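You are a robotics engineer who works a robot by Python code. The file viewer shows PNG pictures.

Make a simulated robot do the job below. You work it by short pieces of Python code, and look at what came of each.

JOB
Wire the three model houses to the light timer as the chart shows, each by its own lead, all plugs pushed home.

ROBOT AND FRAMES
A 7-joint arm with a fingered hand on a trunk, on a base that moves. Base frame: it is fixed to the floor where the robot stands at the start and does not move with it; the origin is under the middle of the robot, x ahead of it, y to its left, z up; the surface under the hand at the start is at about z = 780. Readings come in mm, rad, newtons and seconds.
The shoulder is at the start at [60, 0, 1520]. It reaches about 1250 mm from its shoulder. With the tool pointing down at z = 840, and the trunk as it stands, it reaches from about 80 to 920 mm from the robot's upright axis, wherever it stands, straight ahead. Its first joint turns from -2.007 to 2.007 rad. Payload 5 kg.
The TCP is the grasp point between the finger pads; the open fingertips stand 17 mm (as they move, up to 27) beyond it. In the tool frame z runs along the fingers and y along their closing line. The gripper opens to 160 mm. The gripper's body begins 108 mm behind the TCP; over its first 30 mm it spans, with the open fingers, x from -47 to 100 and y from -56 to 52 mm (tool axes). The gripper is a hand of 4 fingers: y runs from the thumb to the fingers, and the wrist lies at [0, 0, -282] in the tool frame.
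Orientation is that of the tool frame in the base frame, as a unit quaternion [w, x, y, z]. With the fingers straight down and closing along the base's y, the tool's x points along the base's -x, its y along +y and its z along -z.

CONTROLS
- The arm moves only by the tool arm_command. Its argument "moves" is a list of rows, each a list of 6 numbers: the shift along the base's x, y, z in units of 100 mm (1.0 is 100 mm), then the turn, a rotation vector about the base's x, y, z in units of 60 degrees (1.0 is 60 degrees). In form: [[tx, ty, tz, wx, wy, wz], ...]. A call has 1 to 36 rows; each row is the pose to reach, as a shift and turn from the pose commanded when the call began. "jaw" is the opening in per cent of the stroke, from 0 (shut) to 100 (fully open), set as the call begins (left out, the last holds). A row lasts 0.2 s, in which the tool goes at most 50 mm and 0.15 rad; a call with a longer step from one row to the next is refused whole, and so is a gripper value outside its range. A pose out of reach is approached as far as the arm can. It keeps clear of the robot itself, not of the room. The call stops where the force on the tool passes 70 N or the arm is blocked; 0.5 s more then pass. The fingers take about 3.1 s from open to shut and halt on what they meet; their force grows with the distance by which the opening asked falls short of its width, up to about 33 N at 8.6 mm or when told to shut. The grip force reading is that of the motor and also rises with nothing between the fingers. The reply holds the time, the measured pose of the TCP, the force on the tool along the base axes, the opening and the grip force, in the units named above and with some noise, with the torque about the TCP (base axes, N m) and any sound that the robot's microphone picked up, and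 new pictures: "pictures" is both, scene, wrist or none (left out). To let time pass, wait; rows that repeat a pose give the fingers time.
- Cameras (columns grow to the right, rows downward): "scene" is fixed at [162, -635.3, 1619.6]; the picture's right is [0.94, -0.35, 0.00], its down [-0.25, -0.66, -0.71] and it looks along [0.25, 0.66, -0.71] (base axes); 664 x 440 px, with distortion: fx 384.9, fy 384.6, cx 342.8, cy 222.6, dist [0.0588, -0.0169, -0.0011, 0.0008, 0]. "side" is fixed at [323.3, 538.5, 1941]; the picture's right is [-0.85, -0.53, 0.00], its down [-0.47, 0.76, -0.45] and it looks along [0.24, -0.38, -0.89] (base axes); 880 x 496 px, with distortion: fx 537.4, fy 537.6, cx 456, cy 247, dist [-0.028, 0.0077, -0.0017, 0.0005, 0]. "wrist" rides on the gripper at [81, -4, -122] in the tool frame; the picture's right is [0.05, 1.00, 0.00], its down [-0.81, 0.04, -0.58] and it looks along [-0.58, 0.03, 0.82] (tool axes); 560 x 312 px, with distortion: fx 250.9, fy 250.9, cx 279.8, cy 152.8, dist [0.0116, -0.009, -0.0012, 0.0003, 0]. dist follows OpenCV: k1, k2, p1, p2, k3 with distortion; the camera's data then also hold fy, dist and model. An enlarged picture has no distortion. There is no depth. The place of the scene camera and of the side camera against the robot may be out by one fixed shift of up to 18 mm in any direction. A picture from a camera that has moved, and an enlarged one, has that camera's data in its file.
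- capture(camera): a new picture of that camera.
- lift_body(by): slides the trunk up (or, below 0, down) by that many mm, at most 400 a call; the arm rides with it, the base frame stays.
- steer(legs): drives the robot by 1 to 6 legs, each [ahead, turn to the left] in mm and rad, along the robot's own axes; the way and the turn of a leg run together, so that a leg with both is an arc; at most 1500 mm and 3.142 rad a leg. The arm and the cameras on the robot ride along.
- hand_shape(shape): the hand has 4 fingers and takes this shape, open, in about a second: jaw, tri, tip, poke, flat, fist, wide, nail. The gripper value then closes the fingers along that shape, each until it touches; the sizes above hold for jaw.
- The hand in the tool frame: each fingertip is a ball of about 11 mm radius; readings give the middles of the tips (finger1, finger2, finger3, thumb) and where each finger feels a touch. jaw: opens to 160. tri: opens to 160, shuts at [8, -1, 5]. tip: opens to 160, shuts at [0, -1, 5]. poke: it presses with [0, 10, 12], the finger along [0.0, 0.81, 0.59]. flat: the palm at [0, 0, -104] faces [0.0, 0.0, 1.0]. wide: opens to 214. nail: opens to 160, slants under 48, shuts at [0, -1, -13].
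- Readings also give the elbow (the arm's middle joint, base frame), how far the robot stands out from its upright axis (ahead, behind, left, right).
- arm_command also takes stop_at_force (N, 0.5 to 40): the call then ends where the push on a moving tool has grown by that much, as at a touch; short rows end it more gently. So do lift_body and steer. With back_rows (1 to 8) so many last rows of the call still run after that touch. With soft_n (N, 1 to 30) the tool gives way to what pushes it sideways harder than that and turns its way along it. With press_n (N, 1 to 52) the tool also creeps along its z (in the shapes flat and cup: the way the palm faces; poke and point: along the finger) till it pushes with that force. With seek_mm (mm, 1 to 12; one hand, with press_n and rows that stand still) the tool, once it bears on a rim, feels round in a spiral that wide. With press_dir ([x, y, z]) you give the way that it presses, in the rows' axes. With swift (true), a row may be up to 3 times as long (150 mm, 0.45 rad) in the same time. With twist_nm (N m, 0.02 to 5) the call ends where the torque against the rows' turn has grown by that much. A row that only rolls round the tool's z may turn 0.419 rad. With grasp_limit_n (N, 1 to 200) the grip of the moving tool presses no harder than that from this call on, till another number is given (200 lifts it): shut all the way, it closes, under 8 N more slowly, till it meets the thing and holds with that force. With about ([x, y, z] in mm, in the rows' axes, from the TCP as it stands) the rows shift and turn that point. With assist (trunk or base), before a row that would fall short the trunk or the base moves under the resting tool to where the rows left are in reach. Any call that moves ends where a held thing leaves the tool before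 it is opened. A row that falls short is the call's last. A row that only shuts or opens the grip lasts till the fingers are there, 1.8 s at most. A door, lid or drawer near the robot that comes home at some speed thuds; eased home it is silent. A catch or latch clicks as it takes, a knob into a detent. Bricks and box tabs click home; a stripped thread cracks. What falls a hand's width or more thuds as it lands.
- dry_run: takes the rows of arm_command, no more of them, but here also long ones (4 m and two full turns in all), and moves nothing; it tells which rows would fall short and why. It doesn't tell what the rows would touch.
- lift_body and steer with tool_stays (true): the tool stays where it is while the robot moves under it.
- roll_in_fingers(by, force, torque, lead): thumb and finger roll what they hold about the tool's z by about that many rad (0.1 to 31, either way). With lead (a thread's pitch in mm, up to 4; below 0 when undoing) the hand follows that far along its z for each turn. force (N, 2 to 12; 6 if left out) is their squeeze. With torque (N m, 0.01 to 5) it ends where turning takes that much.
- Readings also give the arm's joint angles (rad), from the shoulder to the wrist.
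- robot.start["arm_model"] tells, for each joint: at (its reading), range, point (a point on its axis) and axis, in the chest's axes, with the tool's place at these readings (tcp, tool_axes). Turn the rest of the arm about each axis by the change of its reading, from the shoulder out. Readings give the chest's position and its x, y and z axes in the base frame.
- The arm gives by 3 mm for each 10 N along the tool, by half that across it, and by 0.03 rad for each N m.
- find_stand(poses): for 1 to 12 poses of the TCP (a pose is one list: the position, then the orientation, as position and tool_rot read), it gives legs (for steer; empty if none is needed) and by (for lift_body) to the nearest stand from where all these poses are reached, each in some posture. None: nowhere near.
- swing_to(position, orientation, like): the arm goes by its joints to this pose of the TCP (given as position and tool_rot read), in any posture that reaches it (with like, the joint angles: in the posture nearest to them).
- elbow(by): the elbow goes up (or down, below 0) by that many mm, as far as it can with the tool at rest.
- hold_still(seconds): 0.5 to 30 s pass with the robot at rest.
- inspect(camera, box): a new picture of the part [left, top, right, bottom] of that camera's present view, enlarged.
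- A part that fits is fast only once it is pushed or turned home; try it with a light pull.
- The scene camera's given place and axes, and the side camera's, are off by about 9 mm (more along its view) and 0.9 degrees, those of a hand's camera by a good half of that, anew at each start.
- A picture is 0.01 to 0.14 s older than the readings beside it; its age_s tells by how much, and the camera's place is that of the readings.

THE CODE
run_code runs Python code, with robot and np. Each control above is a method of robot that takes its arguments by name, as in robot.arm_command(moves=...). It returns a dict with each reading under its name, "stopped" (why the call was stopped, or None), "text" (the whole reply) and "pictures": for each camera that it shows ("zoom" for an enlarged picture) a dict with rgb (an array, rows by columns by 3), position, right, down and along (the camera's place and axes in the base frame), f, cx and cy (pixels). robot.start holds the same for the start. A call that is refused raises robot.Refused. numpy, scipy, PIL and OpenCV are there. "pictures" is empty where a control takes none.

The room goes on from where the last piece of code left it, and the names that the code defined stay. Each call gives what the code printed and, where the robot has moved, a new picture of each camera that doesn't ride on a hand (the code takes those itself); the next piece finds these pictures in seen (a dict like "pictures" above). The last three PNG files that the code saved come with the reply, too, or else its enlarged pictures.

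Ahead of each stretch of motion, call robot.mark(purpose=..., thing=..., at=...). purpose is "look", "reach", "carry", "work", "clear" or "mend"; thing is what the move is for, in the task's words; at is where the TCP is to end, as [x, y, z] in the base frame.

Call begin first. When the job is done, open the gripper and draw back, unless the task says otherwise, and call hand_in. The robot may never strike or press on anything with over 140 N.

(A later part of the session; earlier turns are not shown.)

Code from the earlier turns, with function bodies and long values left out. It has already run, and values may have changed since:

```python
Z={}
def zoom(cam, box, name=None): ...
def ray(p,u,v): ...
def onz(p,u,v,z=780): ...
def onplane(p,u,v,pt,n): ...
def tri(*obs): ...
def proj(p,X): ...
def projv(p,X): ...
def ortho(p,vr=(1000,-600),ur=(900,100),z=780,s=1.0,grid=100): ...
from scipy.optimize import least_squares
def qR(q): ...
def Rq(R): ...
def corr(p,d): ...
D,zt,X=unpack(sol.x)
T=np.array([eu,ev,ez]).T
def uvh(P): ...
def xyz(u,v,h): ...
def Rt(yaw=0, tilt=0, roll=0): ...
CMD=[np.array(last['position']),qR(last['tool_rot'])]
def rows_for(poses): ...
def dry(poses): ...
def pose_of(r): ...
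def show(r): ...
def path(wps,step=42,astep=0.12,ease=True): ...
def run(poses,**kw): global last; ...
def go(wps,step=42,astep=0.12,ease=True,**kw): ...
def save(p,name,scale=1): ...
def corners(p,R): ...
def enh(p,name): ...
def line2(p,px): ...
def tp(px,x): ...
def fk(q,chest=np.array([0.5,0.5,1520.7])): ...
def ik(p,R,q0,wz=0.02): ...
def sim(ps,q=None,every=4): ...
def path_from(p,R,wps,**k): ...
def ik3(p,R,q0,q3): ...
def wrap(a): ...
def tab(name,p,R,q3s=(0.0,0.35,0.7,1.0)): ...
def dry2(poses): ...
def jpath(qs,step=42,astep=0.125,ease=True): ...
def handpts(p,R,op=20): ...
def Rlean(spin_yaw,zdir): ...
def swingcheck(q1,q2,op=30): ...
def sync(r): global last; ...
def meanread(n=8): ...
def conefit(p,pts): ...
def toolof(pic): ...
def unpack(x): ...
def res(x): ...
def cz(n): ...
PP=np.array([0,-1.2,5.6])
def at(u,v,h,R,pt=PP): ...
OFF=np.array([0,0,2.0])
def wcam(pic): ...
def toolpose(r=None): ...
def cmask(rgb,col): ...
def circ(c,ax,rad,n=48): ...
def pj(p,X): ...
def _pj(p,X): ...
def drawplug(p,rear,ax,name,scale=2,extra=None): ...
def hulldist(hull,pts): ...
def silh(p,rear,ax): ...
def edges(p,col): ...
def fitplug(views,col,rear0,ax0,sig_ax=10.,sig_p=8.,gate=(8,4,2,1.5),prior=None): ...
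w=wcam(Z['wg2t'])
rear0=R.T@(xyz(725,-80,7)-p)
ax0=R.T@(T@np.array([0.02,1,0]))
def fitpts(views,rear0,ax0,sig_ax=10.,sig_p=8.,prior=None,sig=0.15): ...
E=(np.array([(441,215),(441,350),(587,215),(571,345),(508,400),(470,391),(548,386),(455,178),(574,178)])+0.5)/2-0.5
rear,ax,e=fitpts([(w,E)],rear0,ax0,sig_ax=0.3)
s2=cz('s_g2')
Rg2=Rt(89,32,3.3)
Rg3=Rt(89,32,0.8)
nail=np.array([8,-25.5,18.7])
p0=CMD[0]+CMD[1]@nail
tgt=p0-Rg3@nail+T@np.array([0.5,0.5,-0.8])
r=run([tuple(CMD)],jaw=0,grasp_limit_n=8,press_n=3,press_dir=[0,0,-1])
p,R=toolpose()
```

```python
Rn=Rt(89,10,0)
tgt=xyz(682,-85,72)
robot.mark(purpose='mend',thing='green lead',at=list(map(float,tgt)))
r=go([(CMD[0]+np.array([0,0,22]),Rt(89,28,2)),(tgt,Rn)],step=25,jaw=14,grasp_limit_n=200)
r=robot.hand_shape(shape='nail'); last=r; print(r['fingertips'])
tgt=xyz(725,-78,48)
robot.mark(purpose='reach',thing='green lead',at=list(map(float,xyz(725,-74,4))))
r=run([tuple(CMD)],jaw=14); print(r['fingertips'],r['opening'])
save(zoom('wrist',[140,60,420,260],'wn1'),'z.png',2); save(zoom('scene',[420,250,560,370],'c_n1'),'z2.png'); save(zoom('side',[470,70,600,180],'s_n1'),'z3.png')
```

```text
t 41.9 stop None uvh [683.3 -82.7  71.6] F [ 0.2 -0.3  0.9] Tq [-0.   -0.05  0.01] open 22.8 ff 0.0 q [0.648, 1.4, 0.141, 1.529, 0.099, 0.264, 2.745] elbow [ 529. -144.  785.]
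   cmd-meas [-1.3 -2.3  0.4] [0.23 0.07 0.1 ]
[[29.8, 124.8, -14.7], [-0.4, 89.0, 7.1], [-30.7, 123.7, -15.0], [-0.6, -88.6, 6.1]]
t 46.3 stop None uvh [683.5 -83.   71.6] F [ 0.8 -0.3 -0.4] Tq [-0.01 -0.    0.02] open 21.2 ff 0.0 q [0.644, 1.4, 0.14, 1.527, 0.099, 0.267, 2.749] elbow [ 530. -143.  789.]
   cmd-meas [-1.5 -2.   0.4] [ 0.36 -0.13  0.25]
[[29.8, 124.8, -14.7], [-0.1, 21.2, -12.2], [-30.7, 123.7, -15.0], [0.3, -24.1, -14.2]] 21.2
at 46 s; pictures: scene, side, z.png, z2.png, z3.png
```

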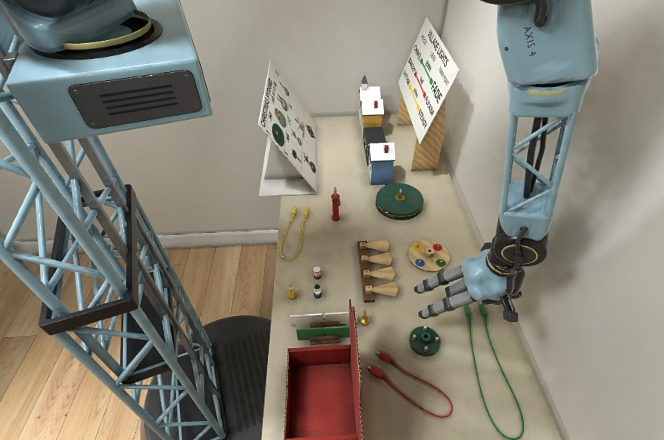

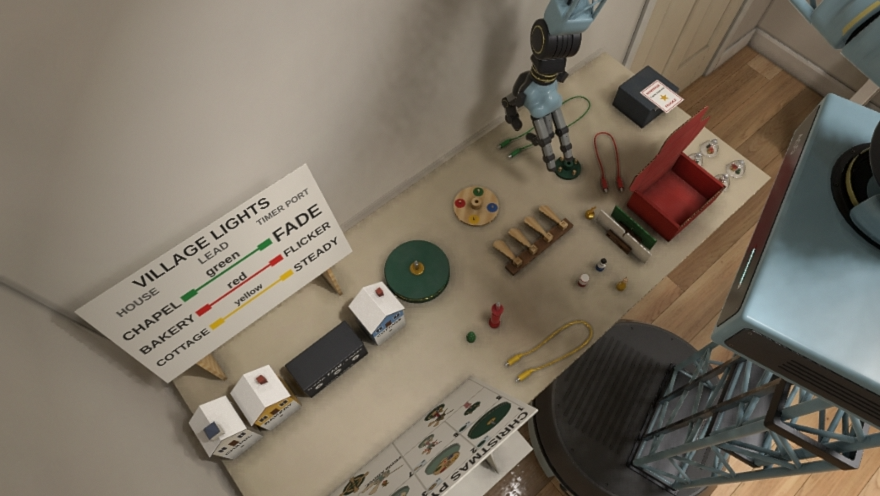

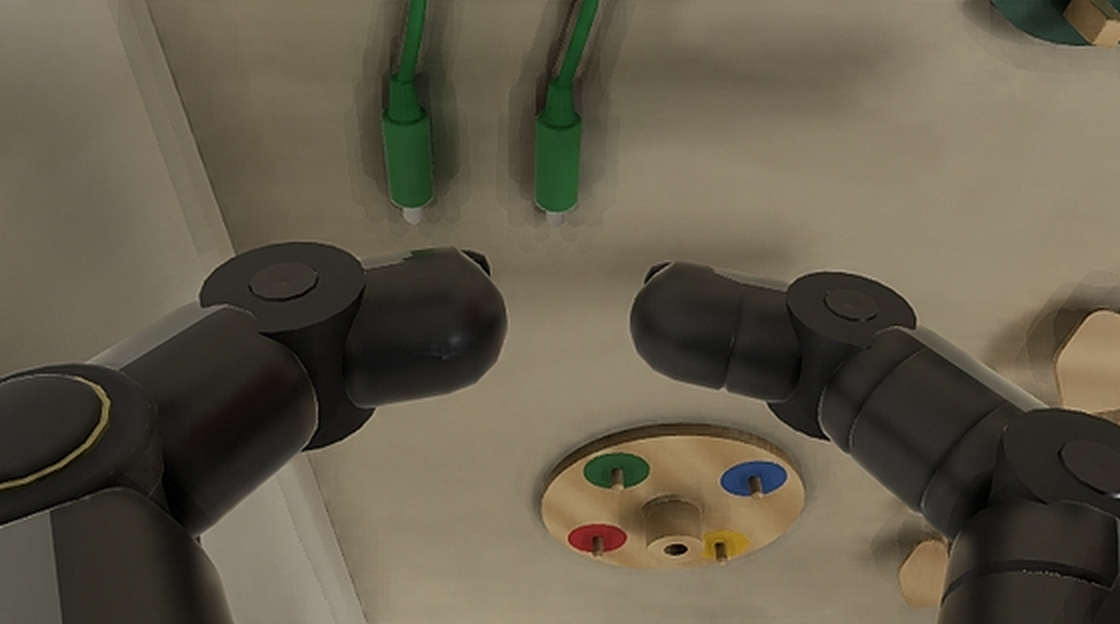

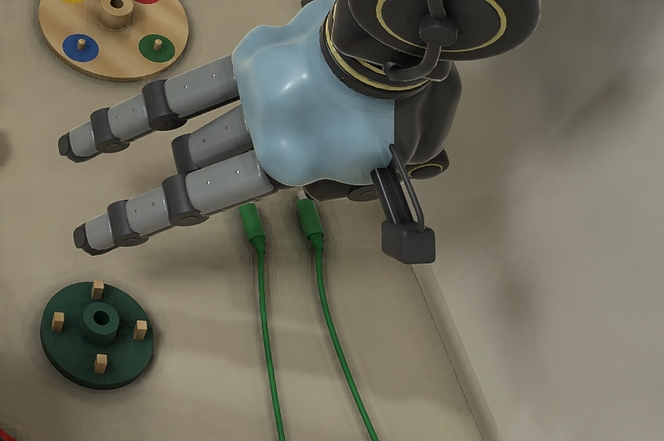

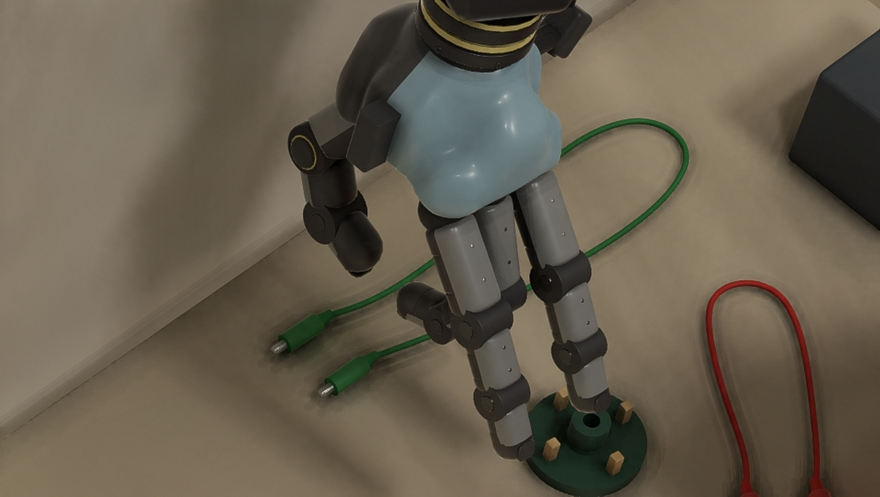

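```python
NP=np.array([0,-1.5,-3.])
Rn=Rt(89,25,5)
robot.mark(purpose='reach',thing='green lead',at=list(map(float,at(725.4,-72.5,8,Rn,NP))))
r=go([(at(720,-76,40,Rn,NP)+OFF,Rn),(at(725.4,-72.5,15,Rn,NP)+OFF,Rn)],step=20,jaw=13)
save(zoom('wrist',[215,90,355,210],'wn2'),'z.png',2)
r=run([tuple(CMD)]*2,press_n=3,press_dir=[0,0,-1]); print(r['fingertips'],r.get('touch'))
p,R=toolpose(); print([uvh(p+R@np.array(t)).round(1) for t in r['fingertips']], uvh(p+R@NP))
save(zoom('wrist',[225,110,345,200],'wn3'),'z.png',2); save(zoom('side',[480,110,600,190],'s_g2'),'z2.png')
```

```text
t 48.0 stop None uvh [720.5 -71.   13. ] F [-13.8  -0.7   4.5] Tq [-0.1  -0.93 -0.42] open 19.2 ff 0.0 q [0.766, 1.63, 0.269, 1.15, 0.169, 0.609, 2.588] elbow [ 509. -197.  668.]
   cmd-meas [ 3.2 -0.2  1.4] [0.54 0.88 0.84]
t 48.9 stop None uvh [719.2 -70.5  14. ] F [-16.2  -0.5   1.4] Tq [-0.06 -0.84 -0.41] open 20.6 ff 0.0 q [0.766, 1.632, 0.269, 1.152, 0.169, 0.611, 2.59] elbow [ 506. -193.  671.]
   cmd-meas [0. 0. 0.] [0. 0. 0.]
[[30.5, 125.2, -15.2], [-0.1, 21.2, -12.2], [-30.7, 123.7, -15.0], [-0.4, -22.8, -13.9]] [None, None, None, [-0.6, -83.2, -57.3]]
[array([ 593.5, -100.4,   23.7]), array([698.8, -74.5,  26. ]), array([598.5, -44.9,  49.1]), array([742.7, -76.3,  24.3])] [720.86 -71.39  15.92]
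at 49 s; pictures: scene, side, z.png, z2.png
```

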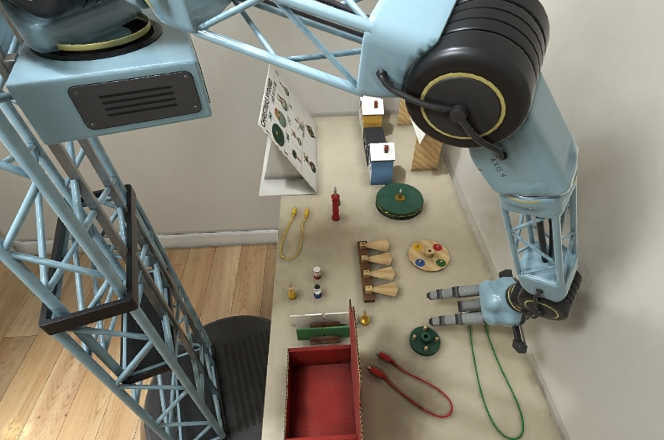

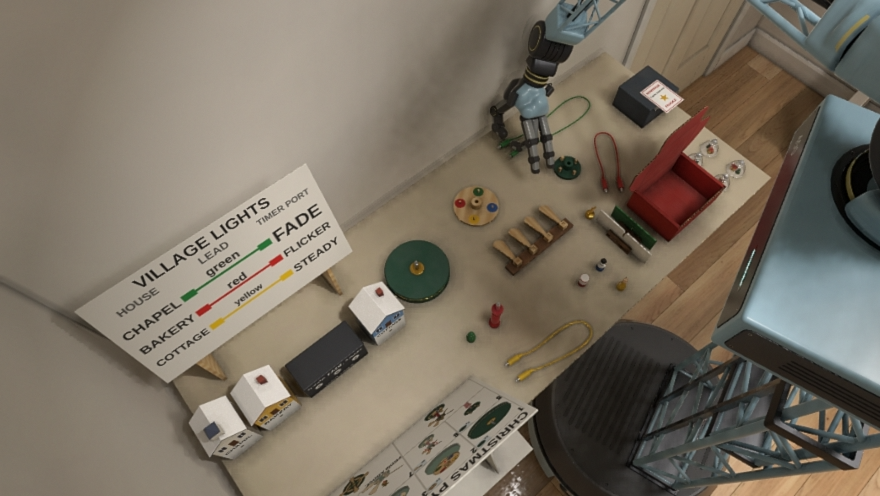

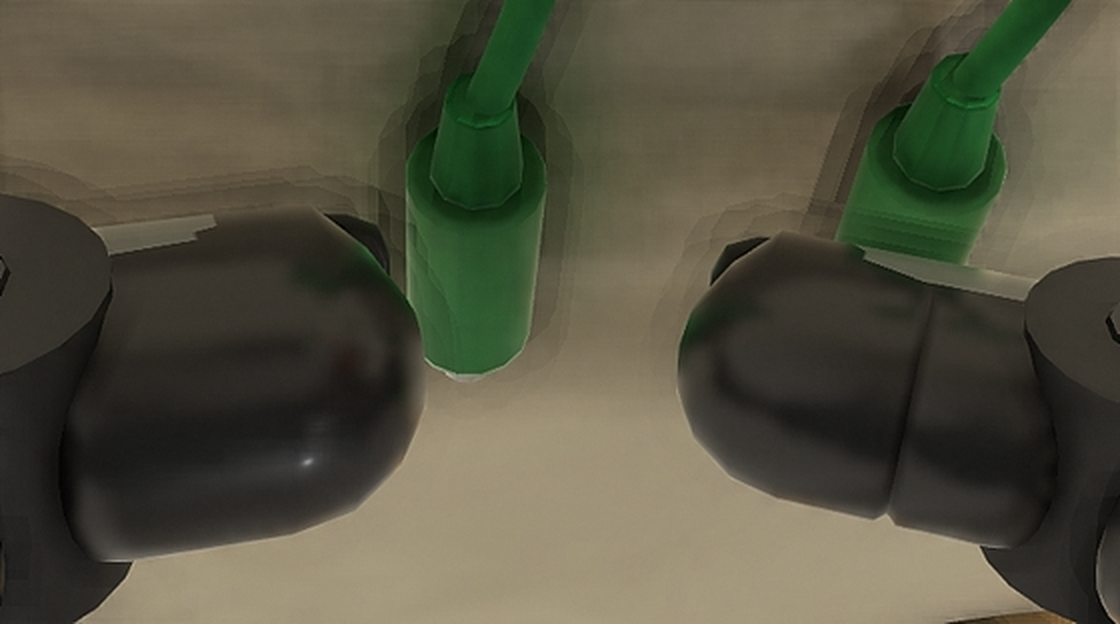

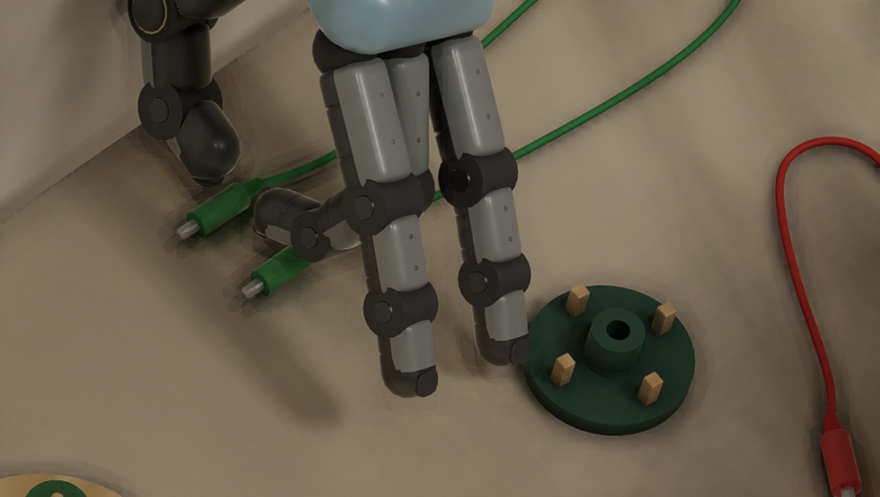

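```python
Rn=Rt(89,24,2.5)
robot.mark(purpose='mend',thing='green lead',at=list(map(float,at(721,-28,7,Rn,NP))))
r=go([(at(714,-66,20,Rn,NP)+OFF,Rn),(at(719,-38,17,Rn,NP)+OFF,Rn),(at(721,-28,10,Rn,NP)+OFF,Rn)],step=12,jaw=10); print(r['fingertips'],r.get('touch'))
r=run([tuple(CMD)]*2,press_n=2,press_dir=[0,0,-1]); print(r['fingertips'],r.get('touch'))
p,R=toolpose(); print([uvh(p+R@np.array(t)).round(1) for t in r['fingertips']], uvh(p+R@NP))
save(zoom('wrist',[205,40,365,190],'wn3'),'z.png',2); save(zoom('side',[470,100,590,190],'s_g2'),'z2.png')
```

```text
t 50.6 stop None uvh [722.1 -27.9  10. ] F [-9.7 -3.1  1.3] Tq [ 0.1  -0.59 -0.52] open 15.1 ff 0.1 q [0.716, 1.618, 0.276, 1.208, 0.19, 0.52, 2.597] elbow [ 513. -169.  677.]
   cmd-meas [-2.7  1.2 -0.7] [0.09 0.04 0.18]
[[30.5, 125.2, -15.2], [0.4, 18.5, -12.1], [-29.7, 124.4, -14.3], [-0.3, -19.2, -13.7]] [None, None, None, [-0.5, -82.1, -54.5]]
t 51.5 stop None uvh [722.2 -27.5  11.1] F [-11.7  -2.8   2.3] Tq [ 0.06 -0.9  -0.54] open 15.5 ff 0.0 q [0.717, 1.62, 0.278, 1.21, 0.19, 0.518, 2.595] elbow [ 516. -172.  676.]
   cmd-meas [0. 0. 0.] [0. 0. 0.]
[[30.5, 125.2, -15.2], [0.4, 18.5, -12.1], [-29.7, 124.4, -14.3], [0.6, -21.3, -14.4]] [None, None, None, [-0.1, -81.3, -55.7]]
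[array([596.1, -58.4,  16.9]), array([703.6, -31.8,  21.7]), array([599. ,  -3.1,  40.4]), array([743.4, -33.8,  22.1])] [723.35 -28.2   12.74]
at 52 s; pictures: scene, side, z.png, z2.png
```

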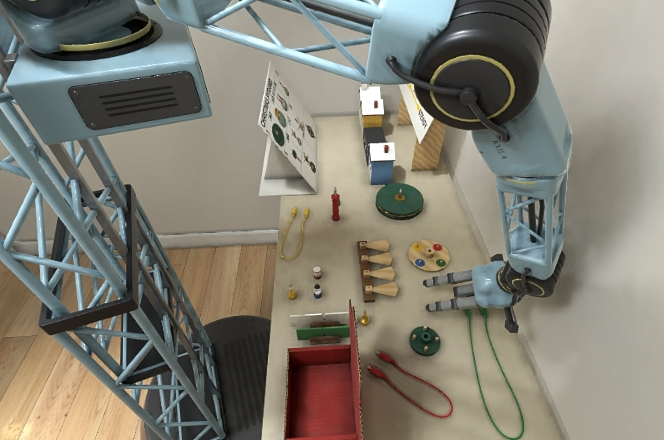

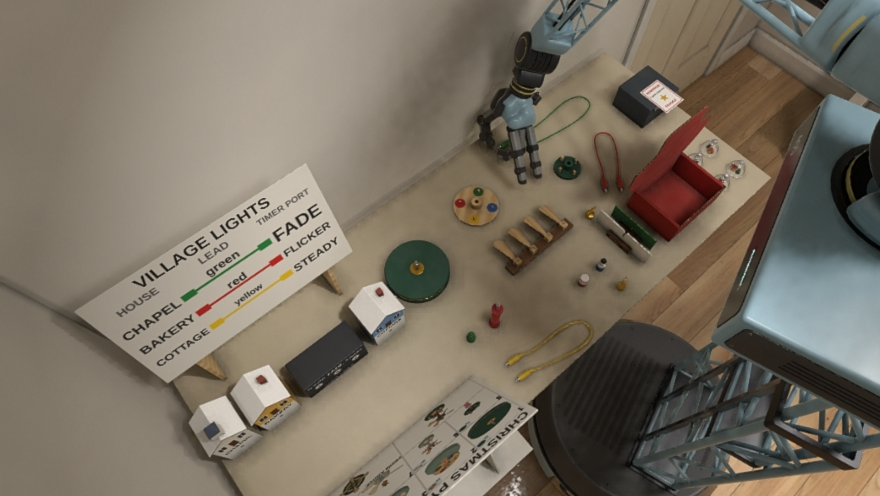

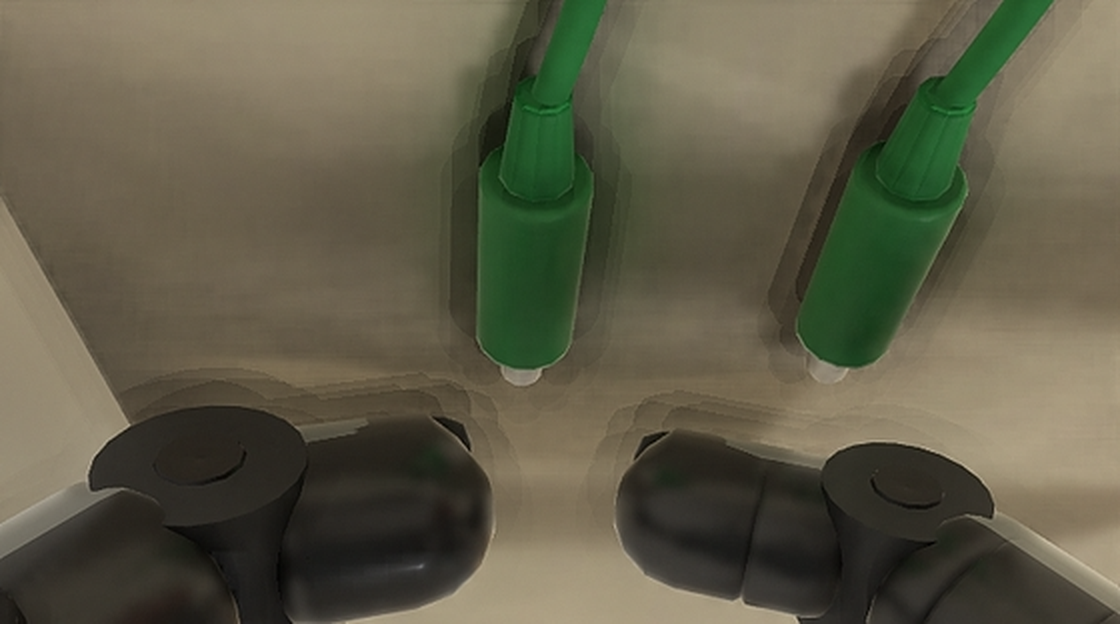

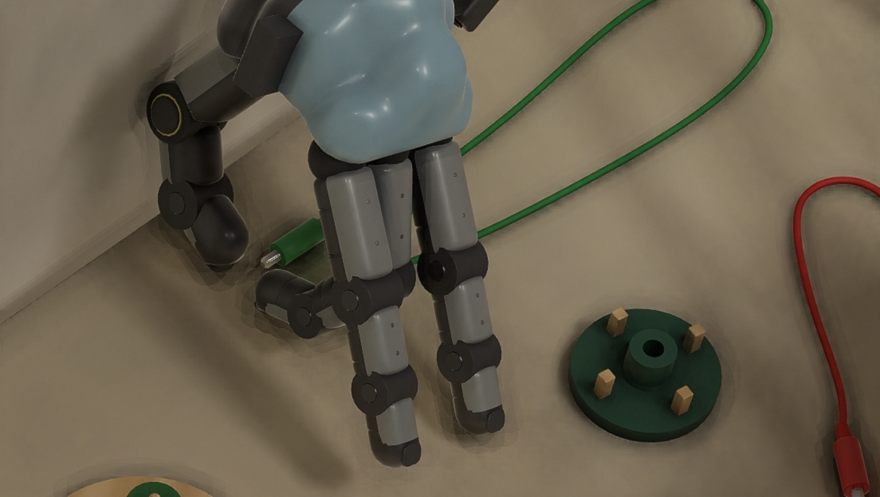

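```python
Rn=Rt(84,23,2.5)
robot.mark(purpose='mend',thing='green lead',at=list(map(float,at(717,-30,7,Rn,NP))))
r=go([(at(715,-29,11,Rn,NP)+OFF,Rn)],step=6,jaw=15); print(r['fingertips'],r.get('touch'))
p,R=toolpose(); print(uvh(p+R@NP))
if not r.get('touch'):
    r=run([tuple(CMD)]*2,press_n=2,press_dir=[0,0,-1]); print(r['fingertips'],r.get('touch'))
    p,R=toolpose(); print([uvh(p+R@np.array(t)).round(1) for t in r['fingertips']], uvh(p+R@NP))
save(zoom('wrist',[205,40,365,190],'wn3'),'z.png',2)
w=wcam(Z['wn3'])
```

```text
t 52.4 stop None uvh [715.7 -28.    7.9] F [-0.4  0.2 -0.3] Tq [0.02 0.02 0.03] open 25.7 ff 0.1 q [0.707, 1.607, 0.26, 1.243, 0.222, 0.482, 2.649] elbow [ 520. -170.  681.]
   cmd-meas [-2.2  0.3  2.4] [-0.27 -1.02 -0.61]
[[30.5, 125.2, -15.2], [0.4, 21.7, -10.9], [-30.1, 123.9, -14.9], [0.2, -28.0, -14.1]] None
[717.55 -28.22  10.4 ]
t 53.1 stop None uvh [715.8 -27.4   6.5] F [ 0.5  0.1 -0.3] Tq [ 0.01  0.03 -0.01] open 24.7 ff 0.1 q [0.705, 1.609, 0.258, 1.236, 0.222, 0.485, 2.649] elbow [ 523. -167.  679.]
   cmd-meas [0. 0. 0.] [0. 0. 0.]
[[30.5, 125.2, -15.2], [0.4, 21.7, -10.9], [-30.1, 123.9, -14.9], [0.8, -24.5, -13.5]] None
[array([589.5, -50.1,  17. ]), array([695.5, -30.1,  18. ]), array([597.3,   5.4,  40. ]), array([741.5, -35.6,  17.2])] [718.43 -28.71   9.38]
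at 53 s; pictures: scene, side, z.png
```

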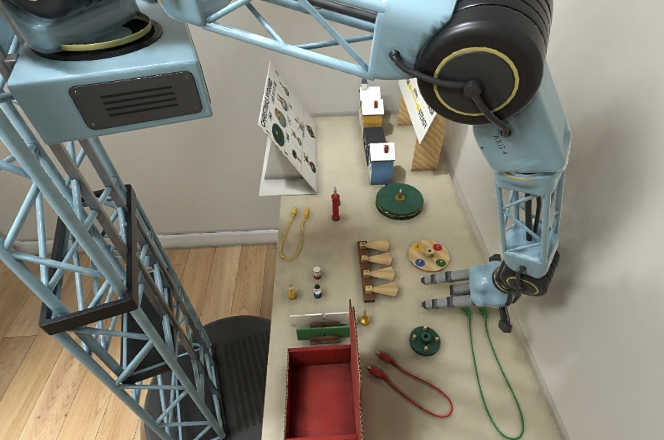

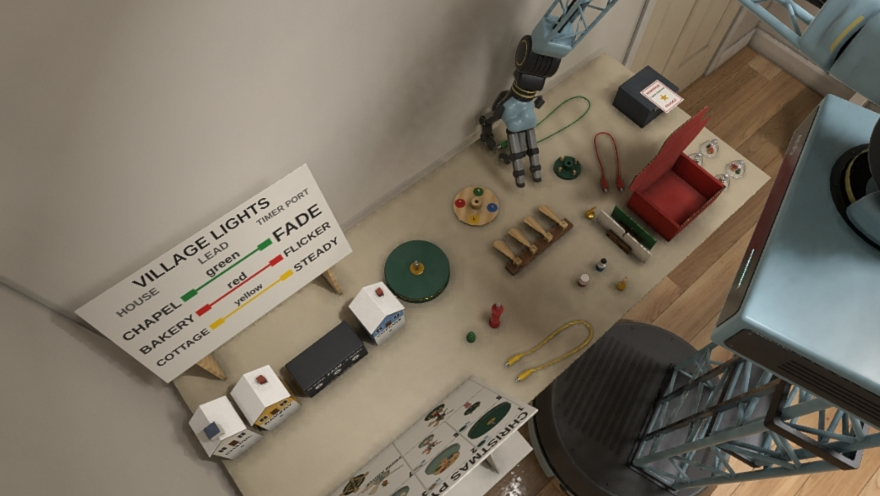

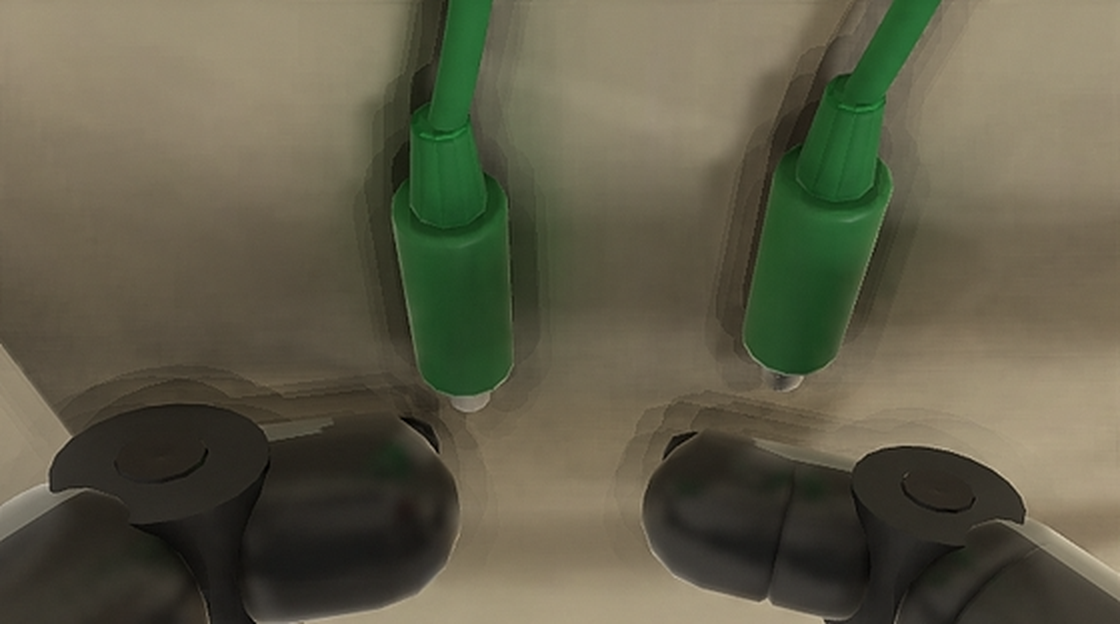

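```python
HT=1.7
def wworld(pic,pose=None):
    p,R=pose or toolpose(); w=wcam(pic); q=dict(w)
    q.update(position=p+R@w['position'],right=R@w['right'],down=R@w['down'],along=R@w['along']); return q
def P2(pts): return (np.array(pts,float)+0.5)/2-0.5
def fit_on_table(pic,pts,rear0,yaw0,h=None):
    w=wworld(pic); h=HT+6 if h is None else h
    ax0=T@np.array([np.cos(np.radians(yaw0)),np.sin(np.radians(yaw0)),0])
    rear,ax,e=fitpts([(w,P2(pts))],xyz(*rear0,h),ax0,sig_ax=15,sig_p=20,prior=lambda r,a:np.array([(uvh(r)[2]-h)/0.3,a[2]/0.003]))
    a=T.T@ax; print('rear',uvh(rear).round(1),'yaw',np.degrees(np.arctan2(a[1],a[0])).round(1),'res',e.max()); return rear,ax,w
rear,ax,w=fit_on_table(Z['wn3'],[(392,215),(415,370),(509,205),(514,360),(468,397),(440,392),(495,388),(400,185),(497,181)],(725,-80),89)
drawplug(w,rear,ax,'z.png')
d,a_=conefit(w,P2([(400,418),(425,440),(450,470),(460,505),(457,540),(440,575),(410,598)])); print('thumb',uvh(w['position']+d*13.0/np.sin(a_)), uvh(w['position']+d*(xyz(0,0,17.2)[2]-w['position'][2])/d[2]))
print('nail',uvh(onz(w,437/2,435/2,zt+HT+1)),uvh(onz(w,667/2,447/2,zt+HT+2)))
```

```text
rear [726.  -78.4   6.7] yaw 87.1 res 3.4
thumb [742.7  -37.28  18.52] [743.19 -35.02  17.2 ]
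nail [733.41 -30.38   2.7 ] [700.37 -24.61   3.7 ]
at 53 s; pictures: z.png
```

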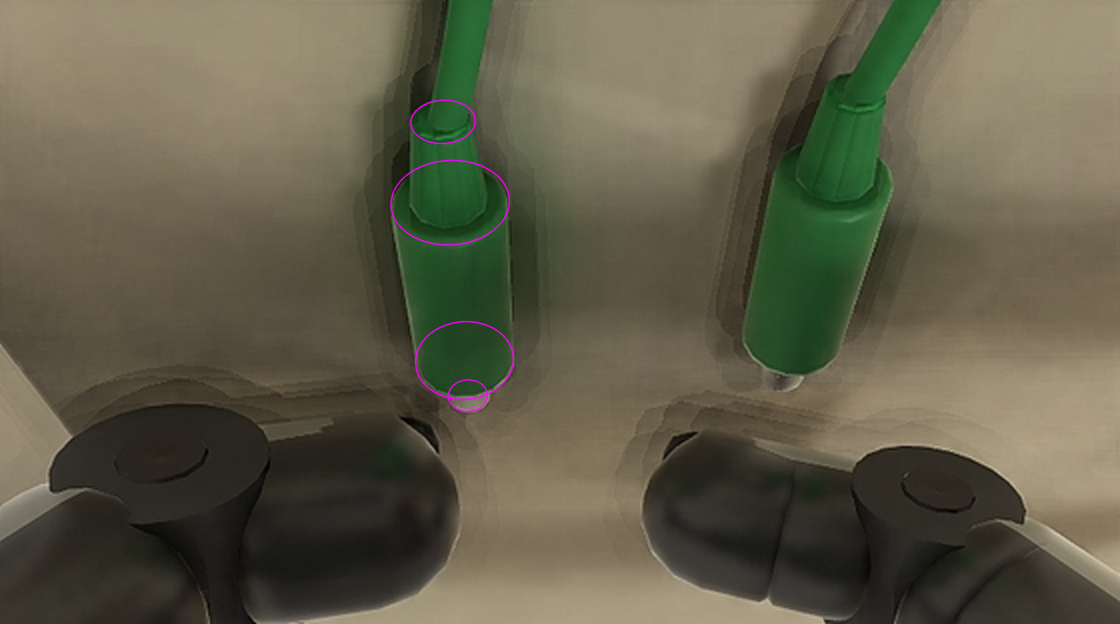

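```python
p0,R0_=CMD
d1=T@np.array([2.2,-12,0]); d2=T@np.array([1.6,-42,0])
robot.mark(purpose='reach',thing='green lead',at=list(map(float,p0+d2)))
r=go([(p0+d1,R0_),(p0+d2,R0_)],step=5,ease=False,stop_at_force=6); print(r['fingertips'],r.get('touch'))
p,R=toolpose(); print([uvh(p+R@np.array(t)).round(1) for t in r['fingertips']], uvh(p+R@NP))
save(zoom('wrist',[205,70,365,220],'wn4'),'z.png',2); save(zoom('side',[480,110,600,190],'s_g2'),'z2.png')
```

```text
t 55.4 stop None uvh [718.1 -68.3   6.2] F [0.5 0.4 2.4] Tq [ 0.    0.02 -0.01] open 24.5 ff 0.1 q [0.744, 1.618, 0.241, 1.194, 0.222, 0.536, 2.615] elbow [ 510. -187.  675.]
   cmd-meas [-0.8 -1.1  0.3] [-0.08 -0.08  0.05]
[[30.5, 125.2, -15.2], [0.1, 22.9, -12.1], [-30.1, 123.9, -14.9], [0.8, -24.5, -13.5]] [None, [3.6, 36.0, -5.7], None, None]
[array([591. , -90.4,  17. ]), array([695.9, -70.6,  19. ]), array([599. , -34.9,  40.1]), array([743. , -76.1,  16.9])] [719.95 -69.14   9.06]
at 55 s; pictures: scene, side, z.png, z2.png
```

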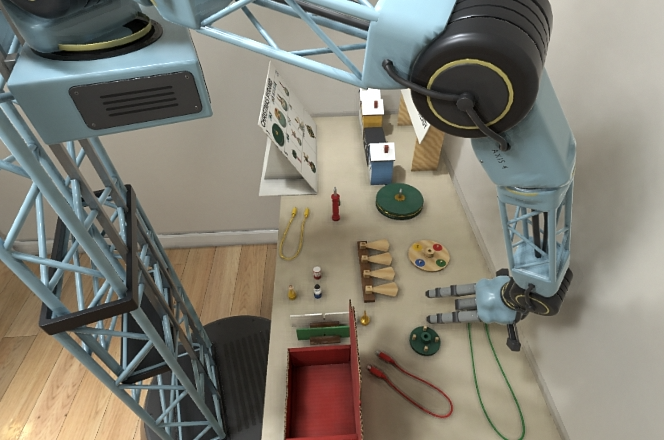

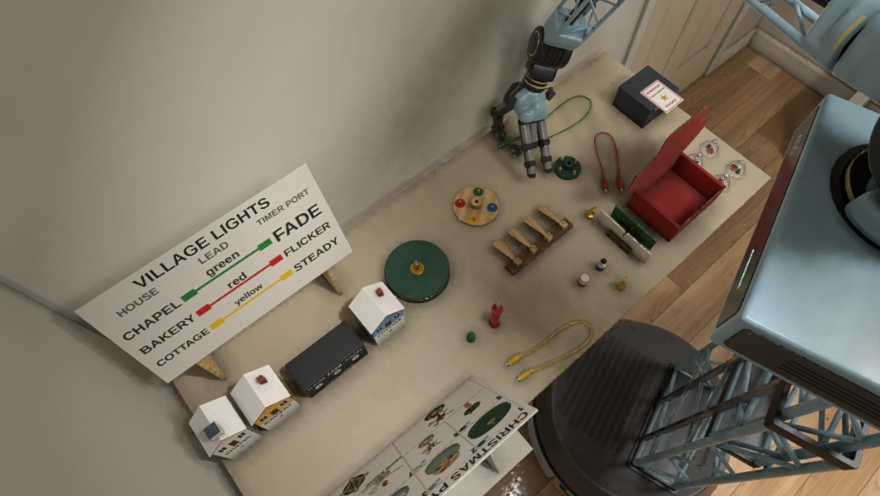

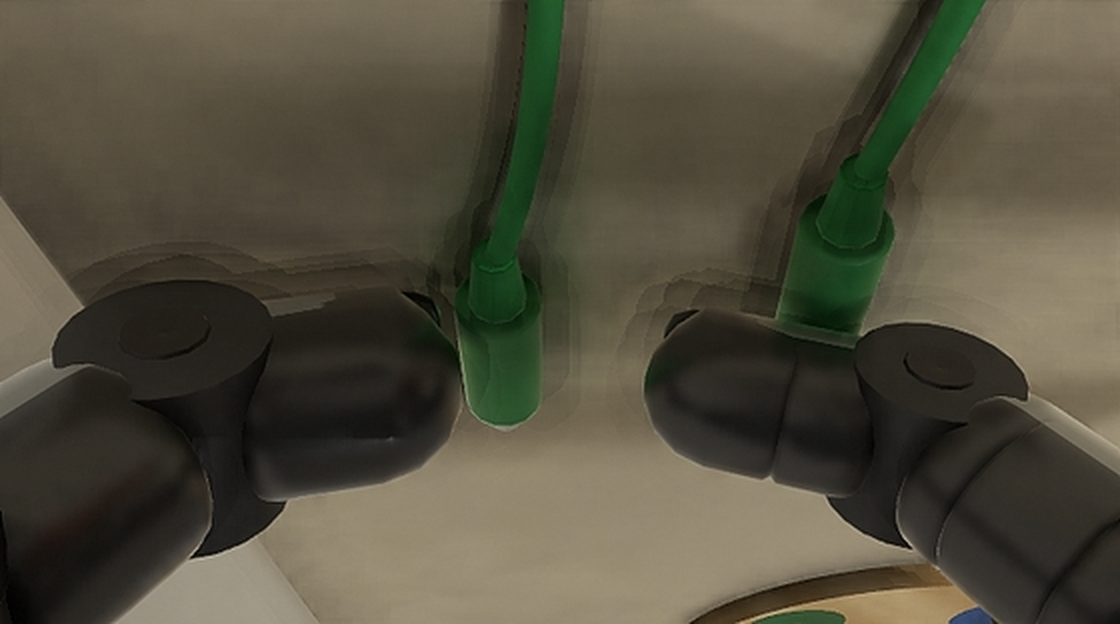

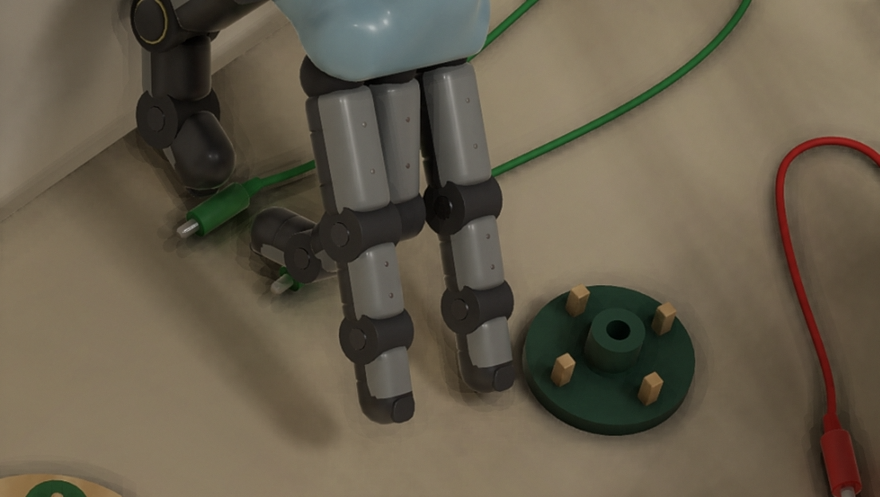

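```python
r=run([tuple(CMD)],jaw=3,grasp_limit_n=6,press_n=4,press_dir=[0,0,-1]); print(r['fingertips'],r.get('touch'))
p,R=toolpose(); print([uvh(p+R@np.array(t)).round(1) for t in r['fingertips']], uvh(p+R@NP))
save(zoom('wrist',[225,110,345,200],'wn5'),'z.png',2); save(zoom('side',[480,110,600,190],'s_g2'),'z2.png')
```

```text
t 56.9 stop None uvh [718.3 -68.9   5.5] F [ 0.8 -0.4  2.7] Tq [-0.02  0.08 -0.03] open 5.2 ff 0.0 q [0.744, 1.621, 0.241, 1.189, 0.222, 0.538, 2.613] elbow [ 508. -185.  675.]
   cmd-meas [0. 0. 0.] [0. 0. 0.]
[[30.5, 125.2, -15.2], [0.3, 12.8, -12.5], [-28.9, 125.7, -15.9], [0.1, -14.7, -14.0]] [None, [3.7, 37.3, -7.8], None, [3.1, -6.2, -5.0]]
[array([591.5, -91. ,  16. ]), array([706.4, -72.4,  17.7]), array([597.4, -36.9,  39.7]), array([733.8, -75.3,  17.3])] [720.36 -69.68   8.15]
at 57 s; pictures: scene, side, z.png, z2.png
```

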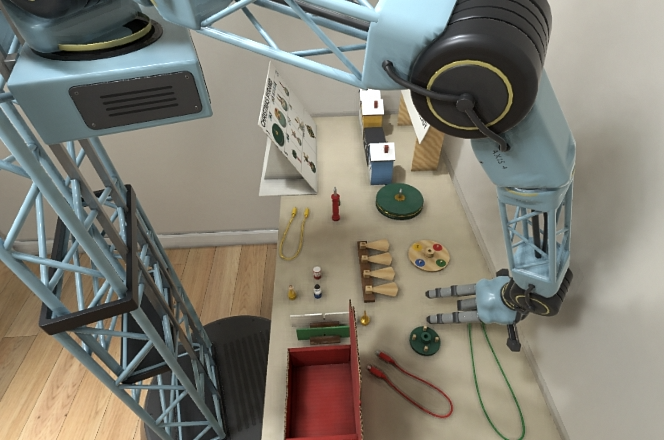

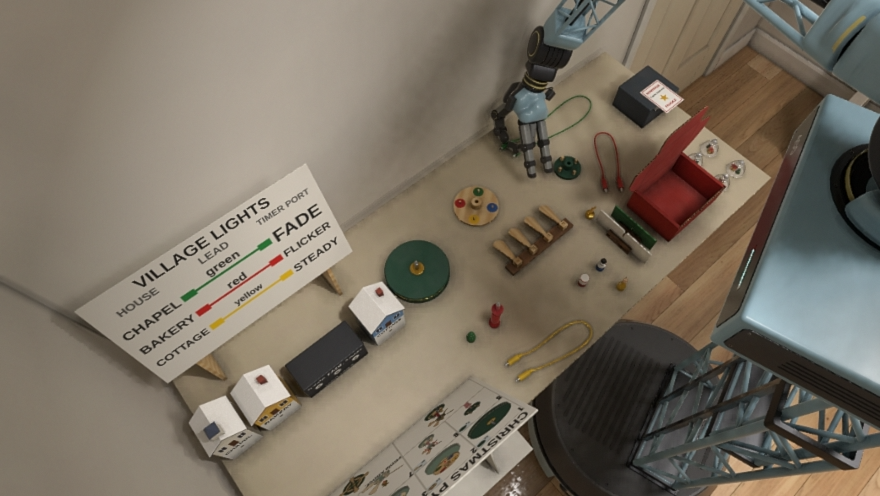

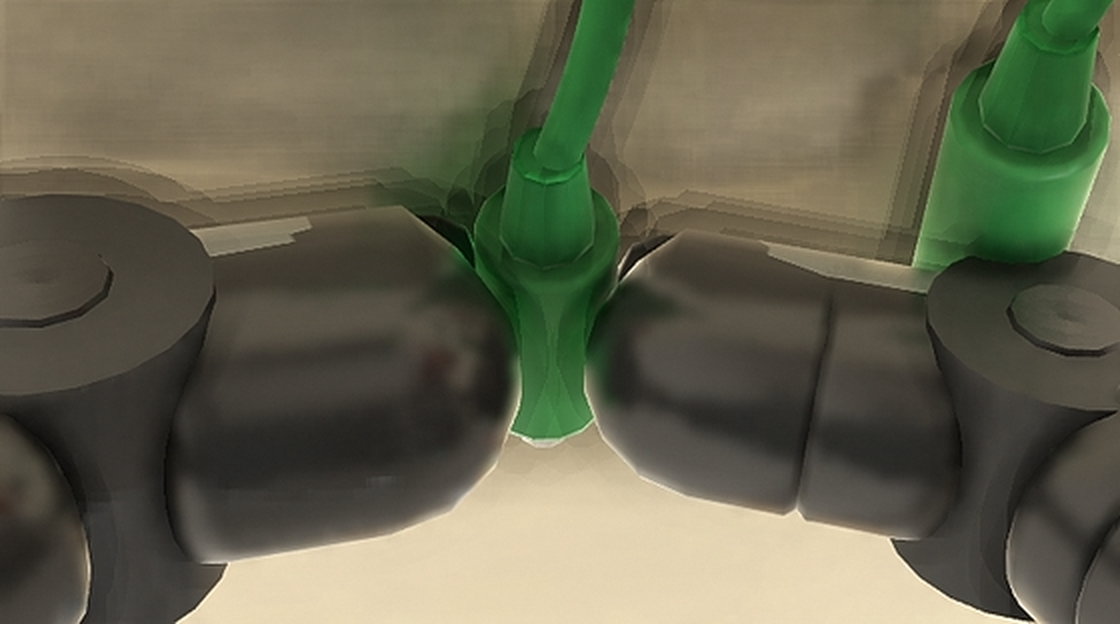

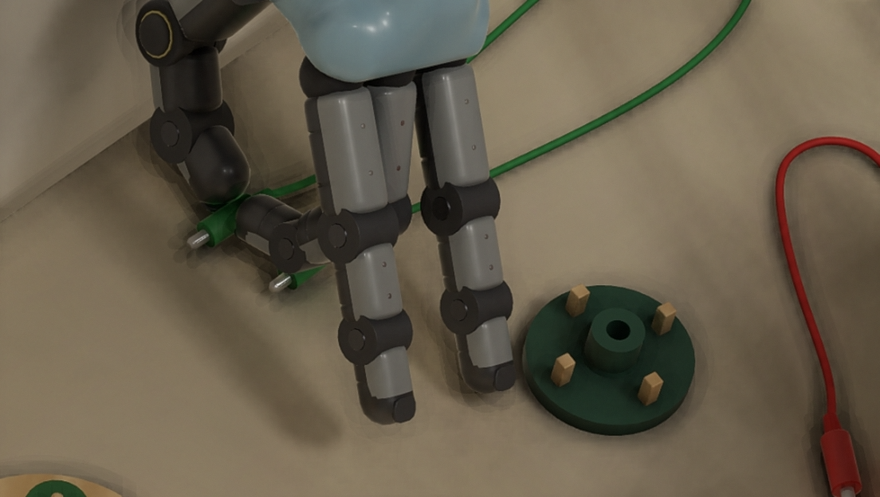

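```python
r=run([tuple(CMD)],jaw=1.5,grasp_limit_n=6,press_n=3,press_dir=[0,0,-1]); print(r['fingertips'],r.get('touch'))
p0,R0_=CMD
d=T@np.array([-2,40,0])
robot.mark(purpose='carry',thing='green lead',at=list(map(float,p0+d)))
r=go([(p0+d,R0_)],step=8,ease=False,press_n=3,press_dir=[0,0,-1]); print(r['fingertips'],r.get('touch'))
p,R=toolpose(); print([uvh(p+R@np.array(t)).round(1) for t in r['fingertips']], uvh(p+R@NP))
save(zoom('wrist',[225,100,345,190],'wn6'),'z.png',2); save(zoom('side',[470,110,590,190],'s_g2'),'z2.png')
```

```text
t 58.1 stop None uvh [717.  -68.    6.3] F [-0.6 -0.7  3.6] Tq [-0.07  0.39 -0.02] open 5.1 ff 6.2 q [0.74, 1.621, 0.236, 1.187, 0.222, 0.546, 2.62] elbow [ 512. -185.  674.]
   cmd-meas [0. 0. 0.] [0. 0. 0.]
[[29.9, 117.8, -8.4], [0.3, 12.8, -12.5], [-29.3, 111.3, -3.8], [0.1, -14.7, -14.0]] [[34.4, 116.5, -0.4], [-1.7, 6.2, -2.3], None, [1.2, -6.1, -3.2]]
t 59.9 stop None uvh [715.8 -28.6   8.4] F [-0.8 -1.3  6.1] Tq [-0.09  0.59  0.23] open 5.0 ff 5.4 q [0.686, 1.606, 0.234, 1.225, 0.244, 0.513, 2.648] elbow [ 522. -160.  682.]
   cmd-meas [0. 0. 0.] [0. 0. 0.]
[[29.9, 111.1, -3.0], [0.3, 12.8, -12.5], [-30.2, 96.8, 4.4], [0.1, -14.7, -14.0]] [[33.8, 111.5, 3.3], [-2.1, 6.0, -2.2], None, [0.1, -5.8, -3.4]]
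[array([601.8, -47.9,   9. ]), array([703.1, -32.8,  21. ]), array([622.3,   8.9,  23.9]), array([730.5, -35.5,  20.2])] [716.93 -30.06  11.16]
at 60 s; pictures: scene, side, z.png, z2.png
```

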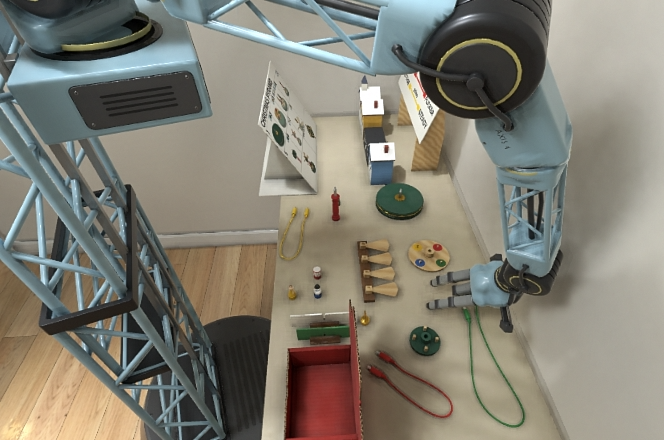

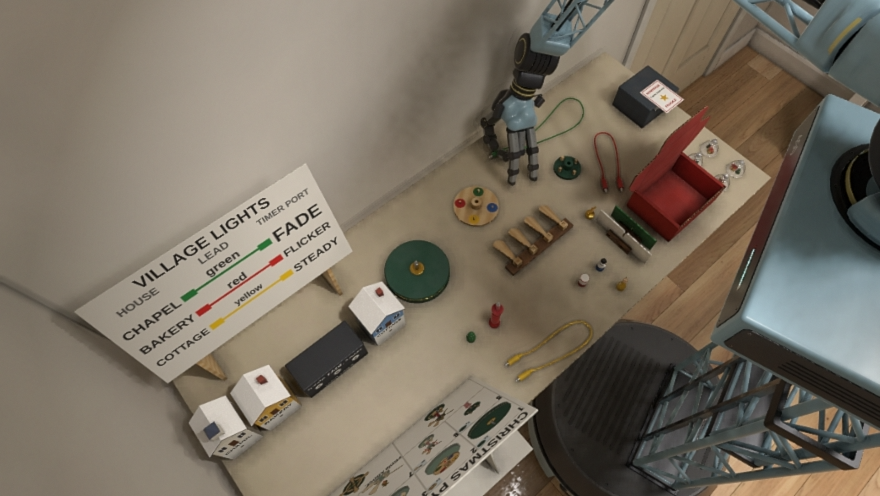

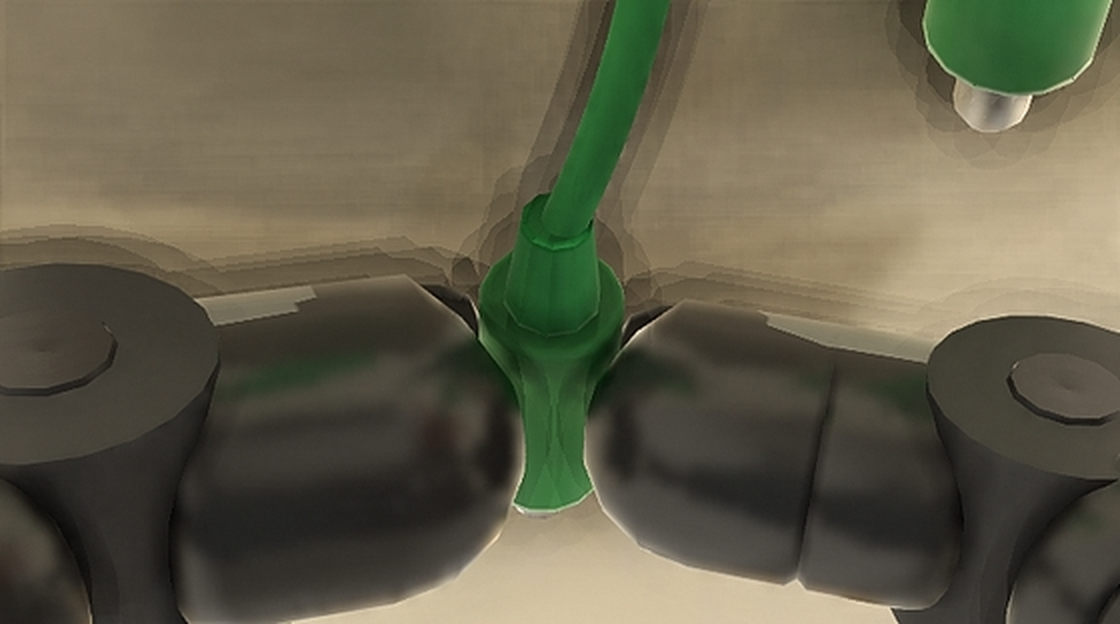

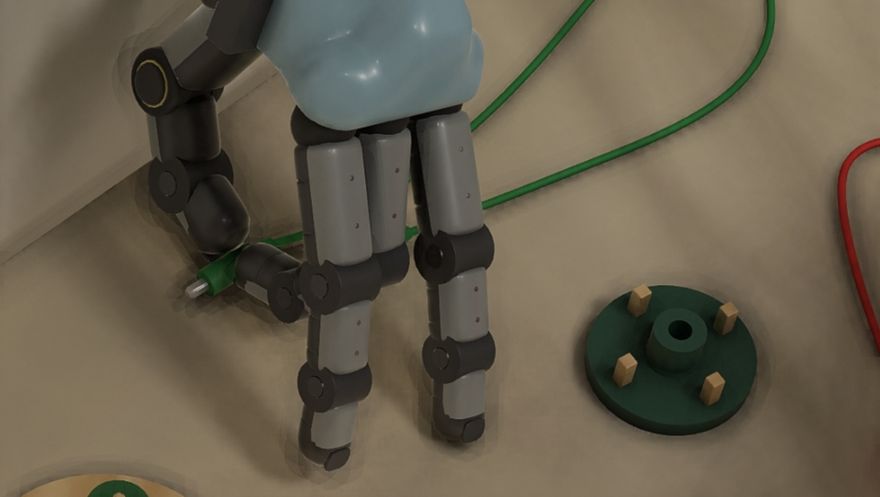

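```python
p0,R0_=CMD
d=T@np.array([-8,0,60])
robot.mark(purpose='carry',thing='green lead',at=list(map(float,xyz(490,616,35))))
r=go([(p0+T@np.array([-1,0,16]),R0_),(p0+d,R0_)],step=10); print(r['fingertips'],r.get('touch'))
r=robot.hold_still(seconds=2); last=r; print(r['fingertips'],r.get('touch'),r['opening'],r['finger_force'])
save(zoom('wrist',[225,100,345,190],'wn7'),'z.png',2); save(zoom('side',[470,90,590,190],'s_g3'),'z2.png'); save(zoom('scene',[430,250,550,350],'c_g3'),'z3.png')
```

```text
t 61.9 stop None uvh [708.4 -27.6  66.6] F [-0.2  0.6  0.3] Tq [-0.02  0.02 -0.01] open 4.5 ff 3.1 q [0.712, 1.478, 0.248, 1.393, 0.272, 0.459, 2.625] elbow [ 523. -172.  744.]
   cmd-meas [-0.6 -1.   1.8] [0.15 1.17 0.34]
[[29.9, 110.1, -4.3], [0.3, 12.8, -12.5], [-29.8, 110.4, -3.0], [0.1, -14.7, -14.0]] [None, [-1.0, 5.6, -3.1], None, [1.2, -7.0, -1.9]]
[[29.9, 110.1, -4.3], [0.3, 12.8, -12.5], [-29.8, 110.4, -3.0], [0.1, -14.7, -14.0]] [None, [-0.4, 6.4, -2.6], None, [1.3, -6.2, -2.6]] 4.5 3.4
at 64 s; pictures: scene, side, z.png, z2.png, z3.png
```

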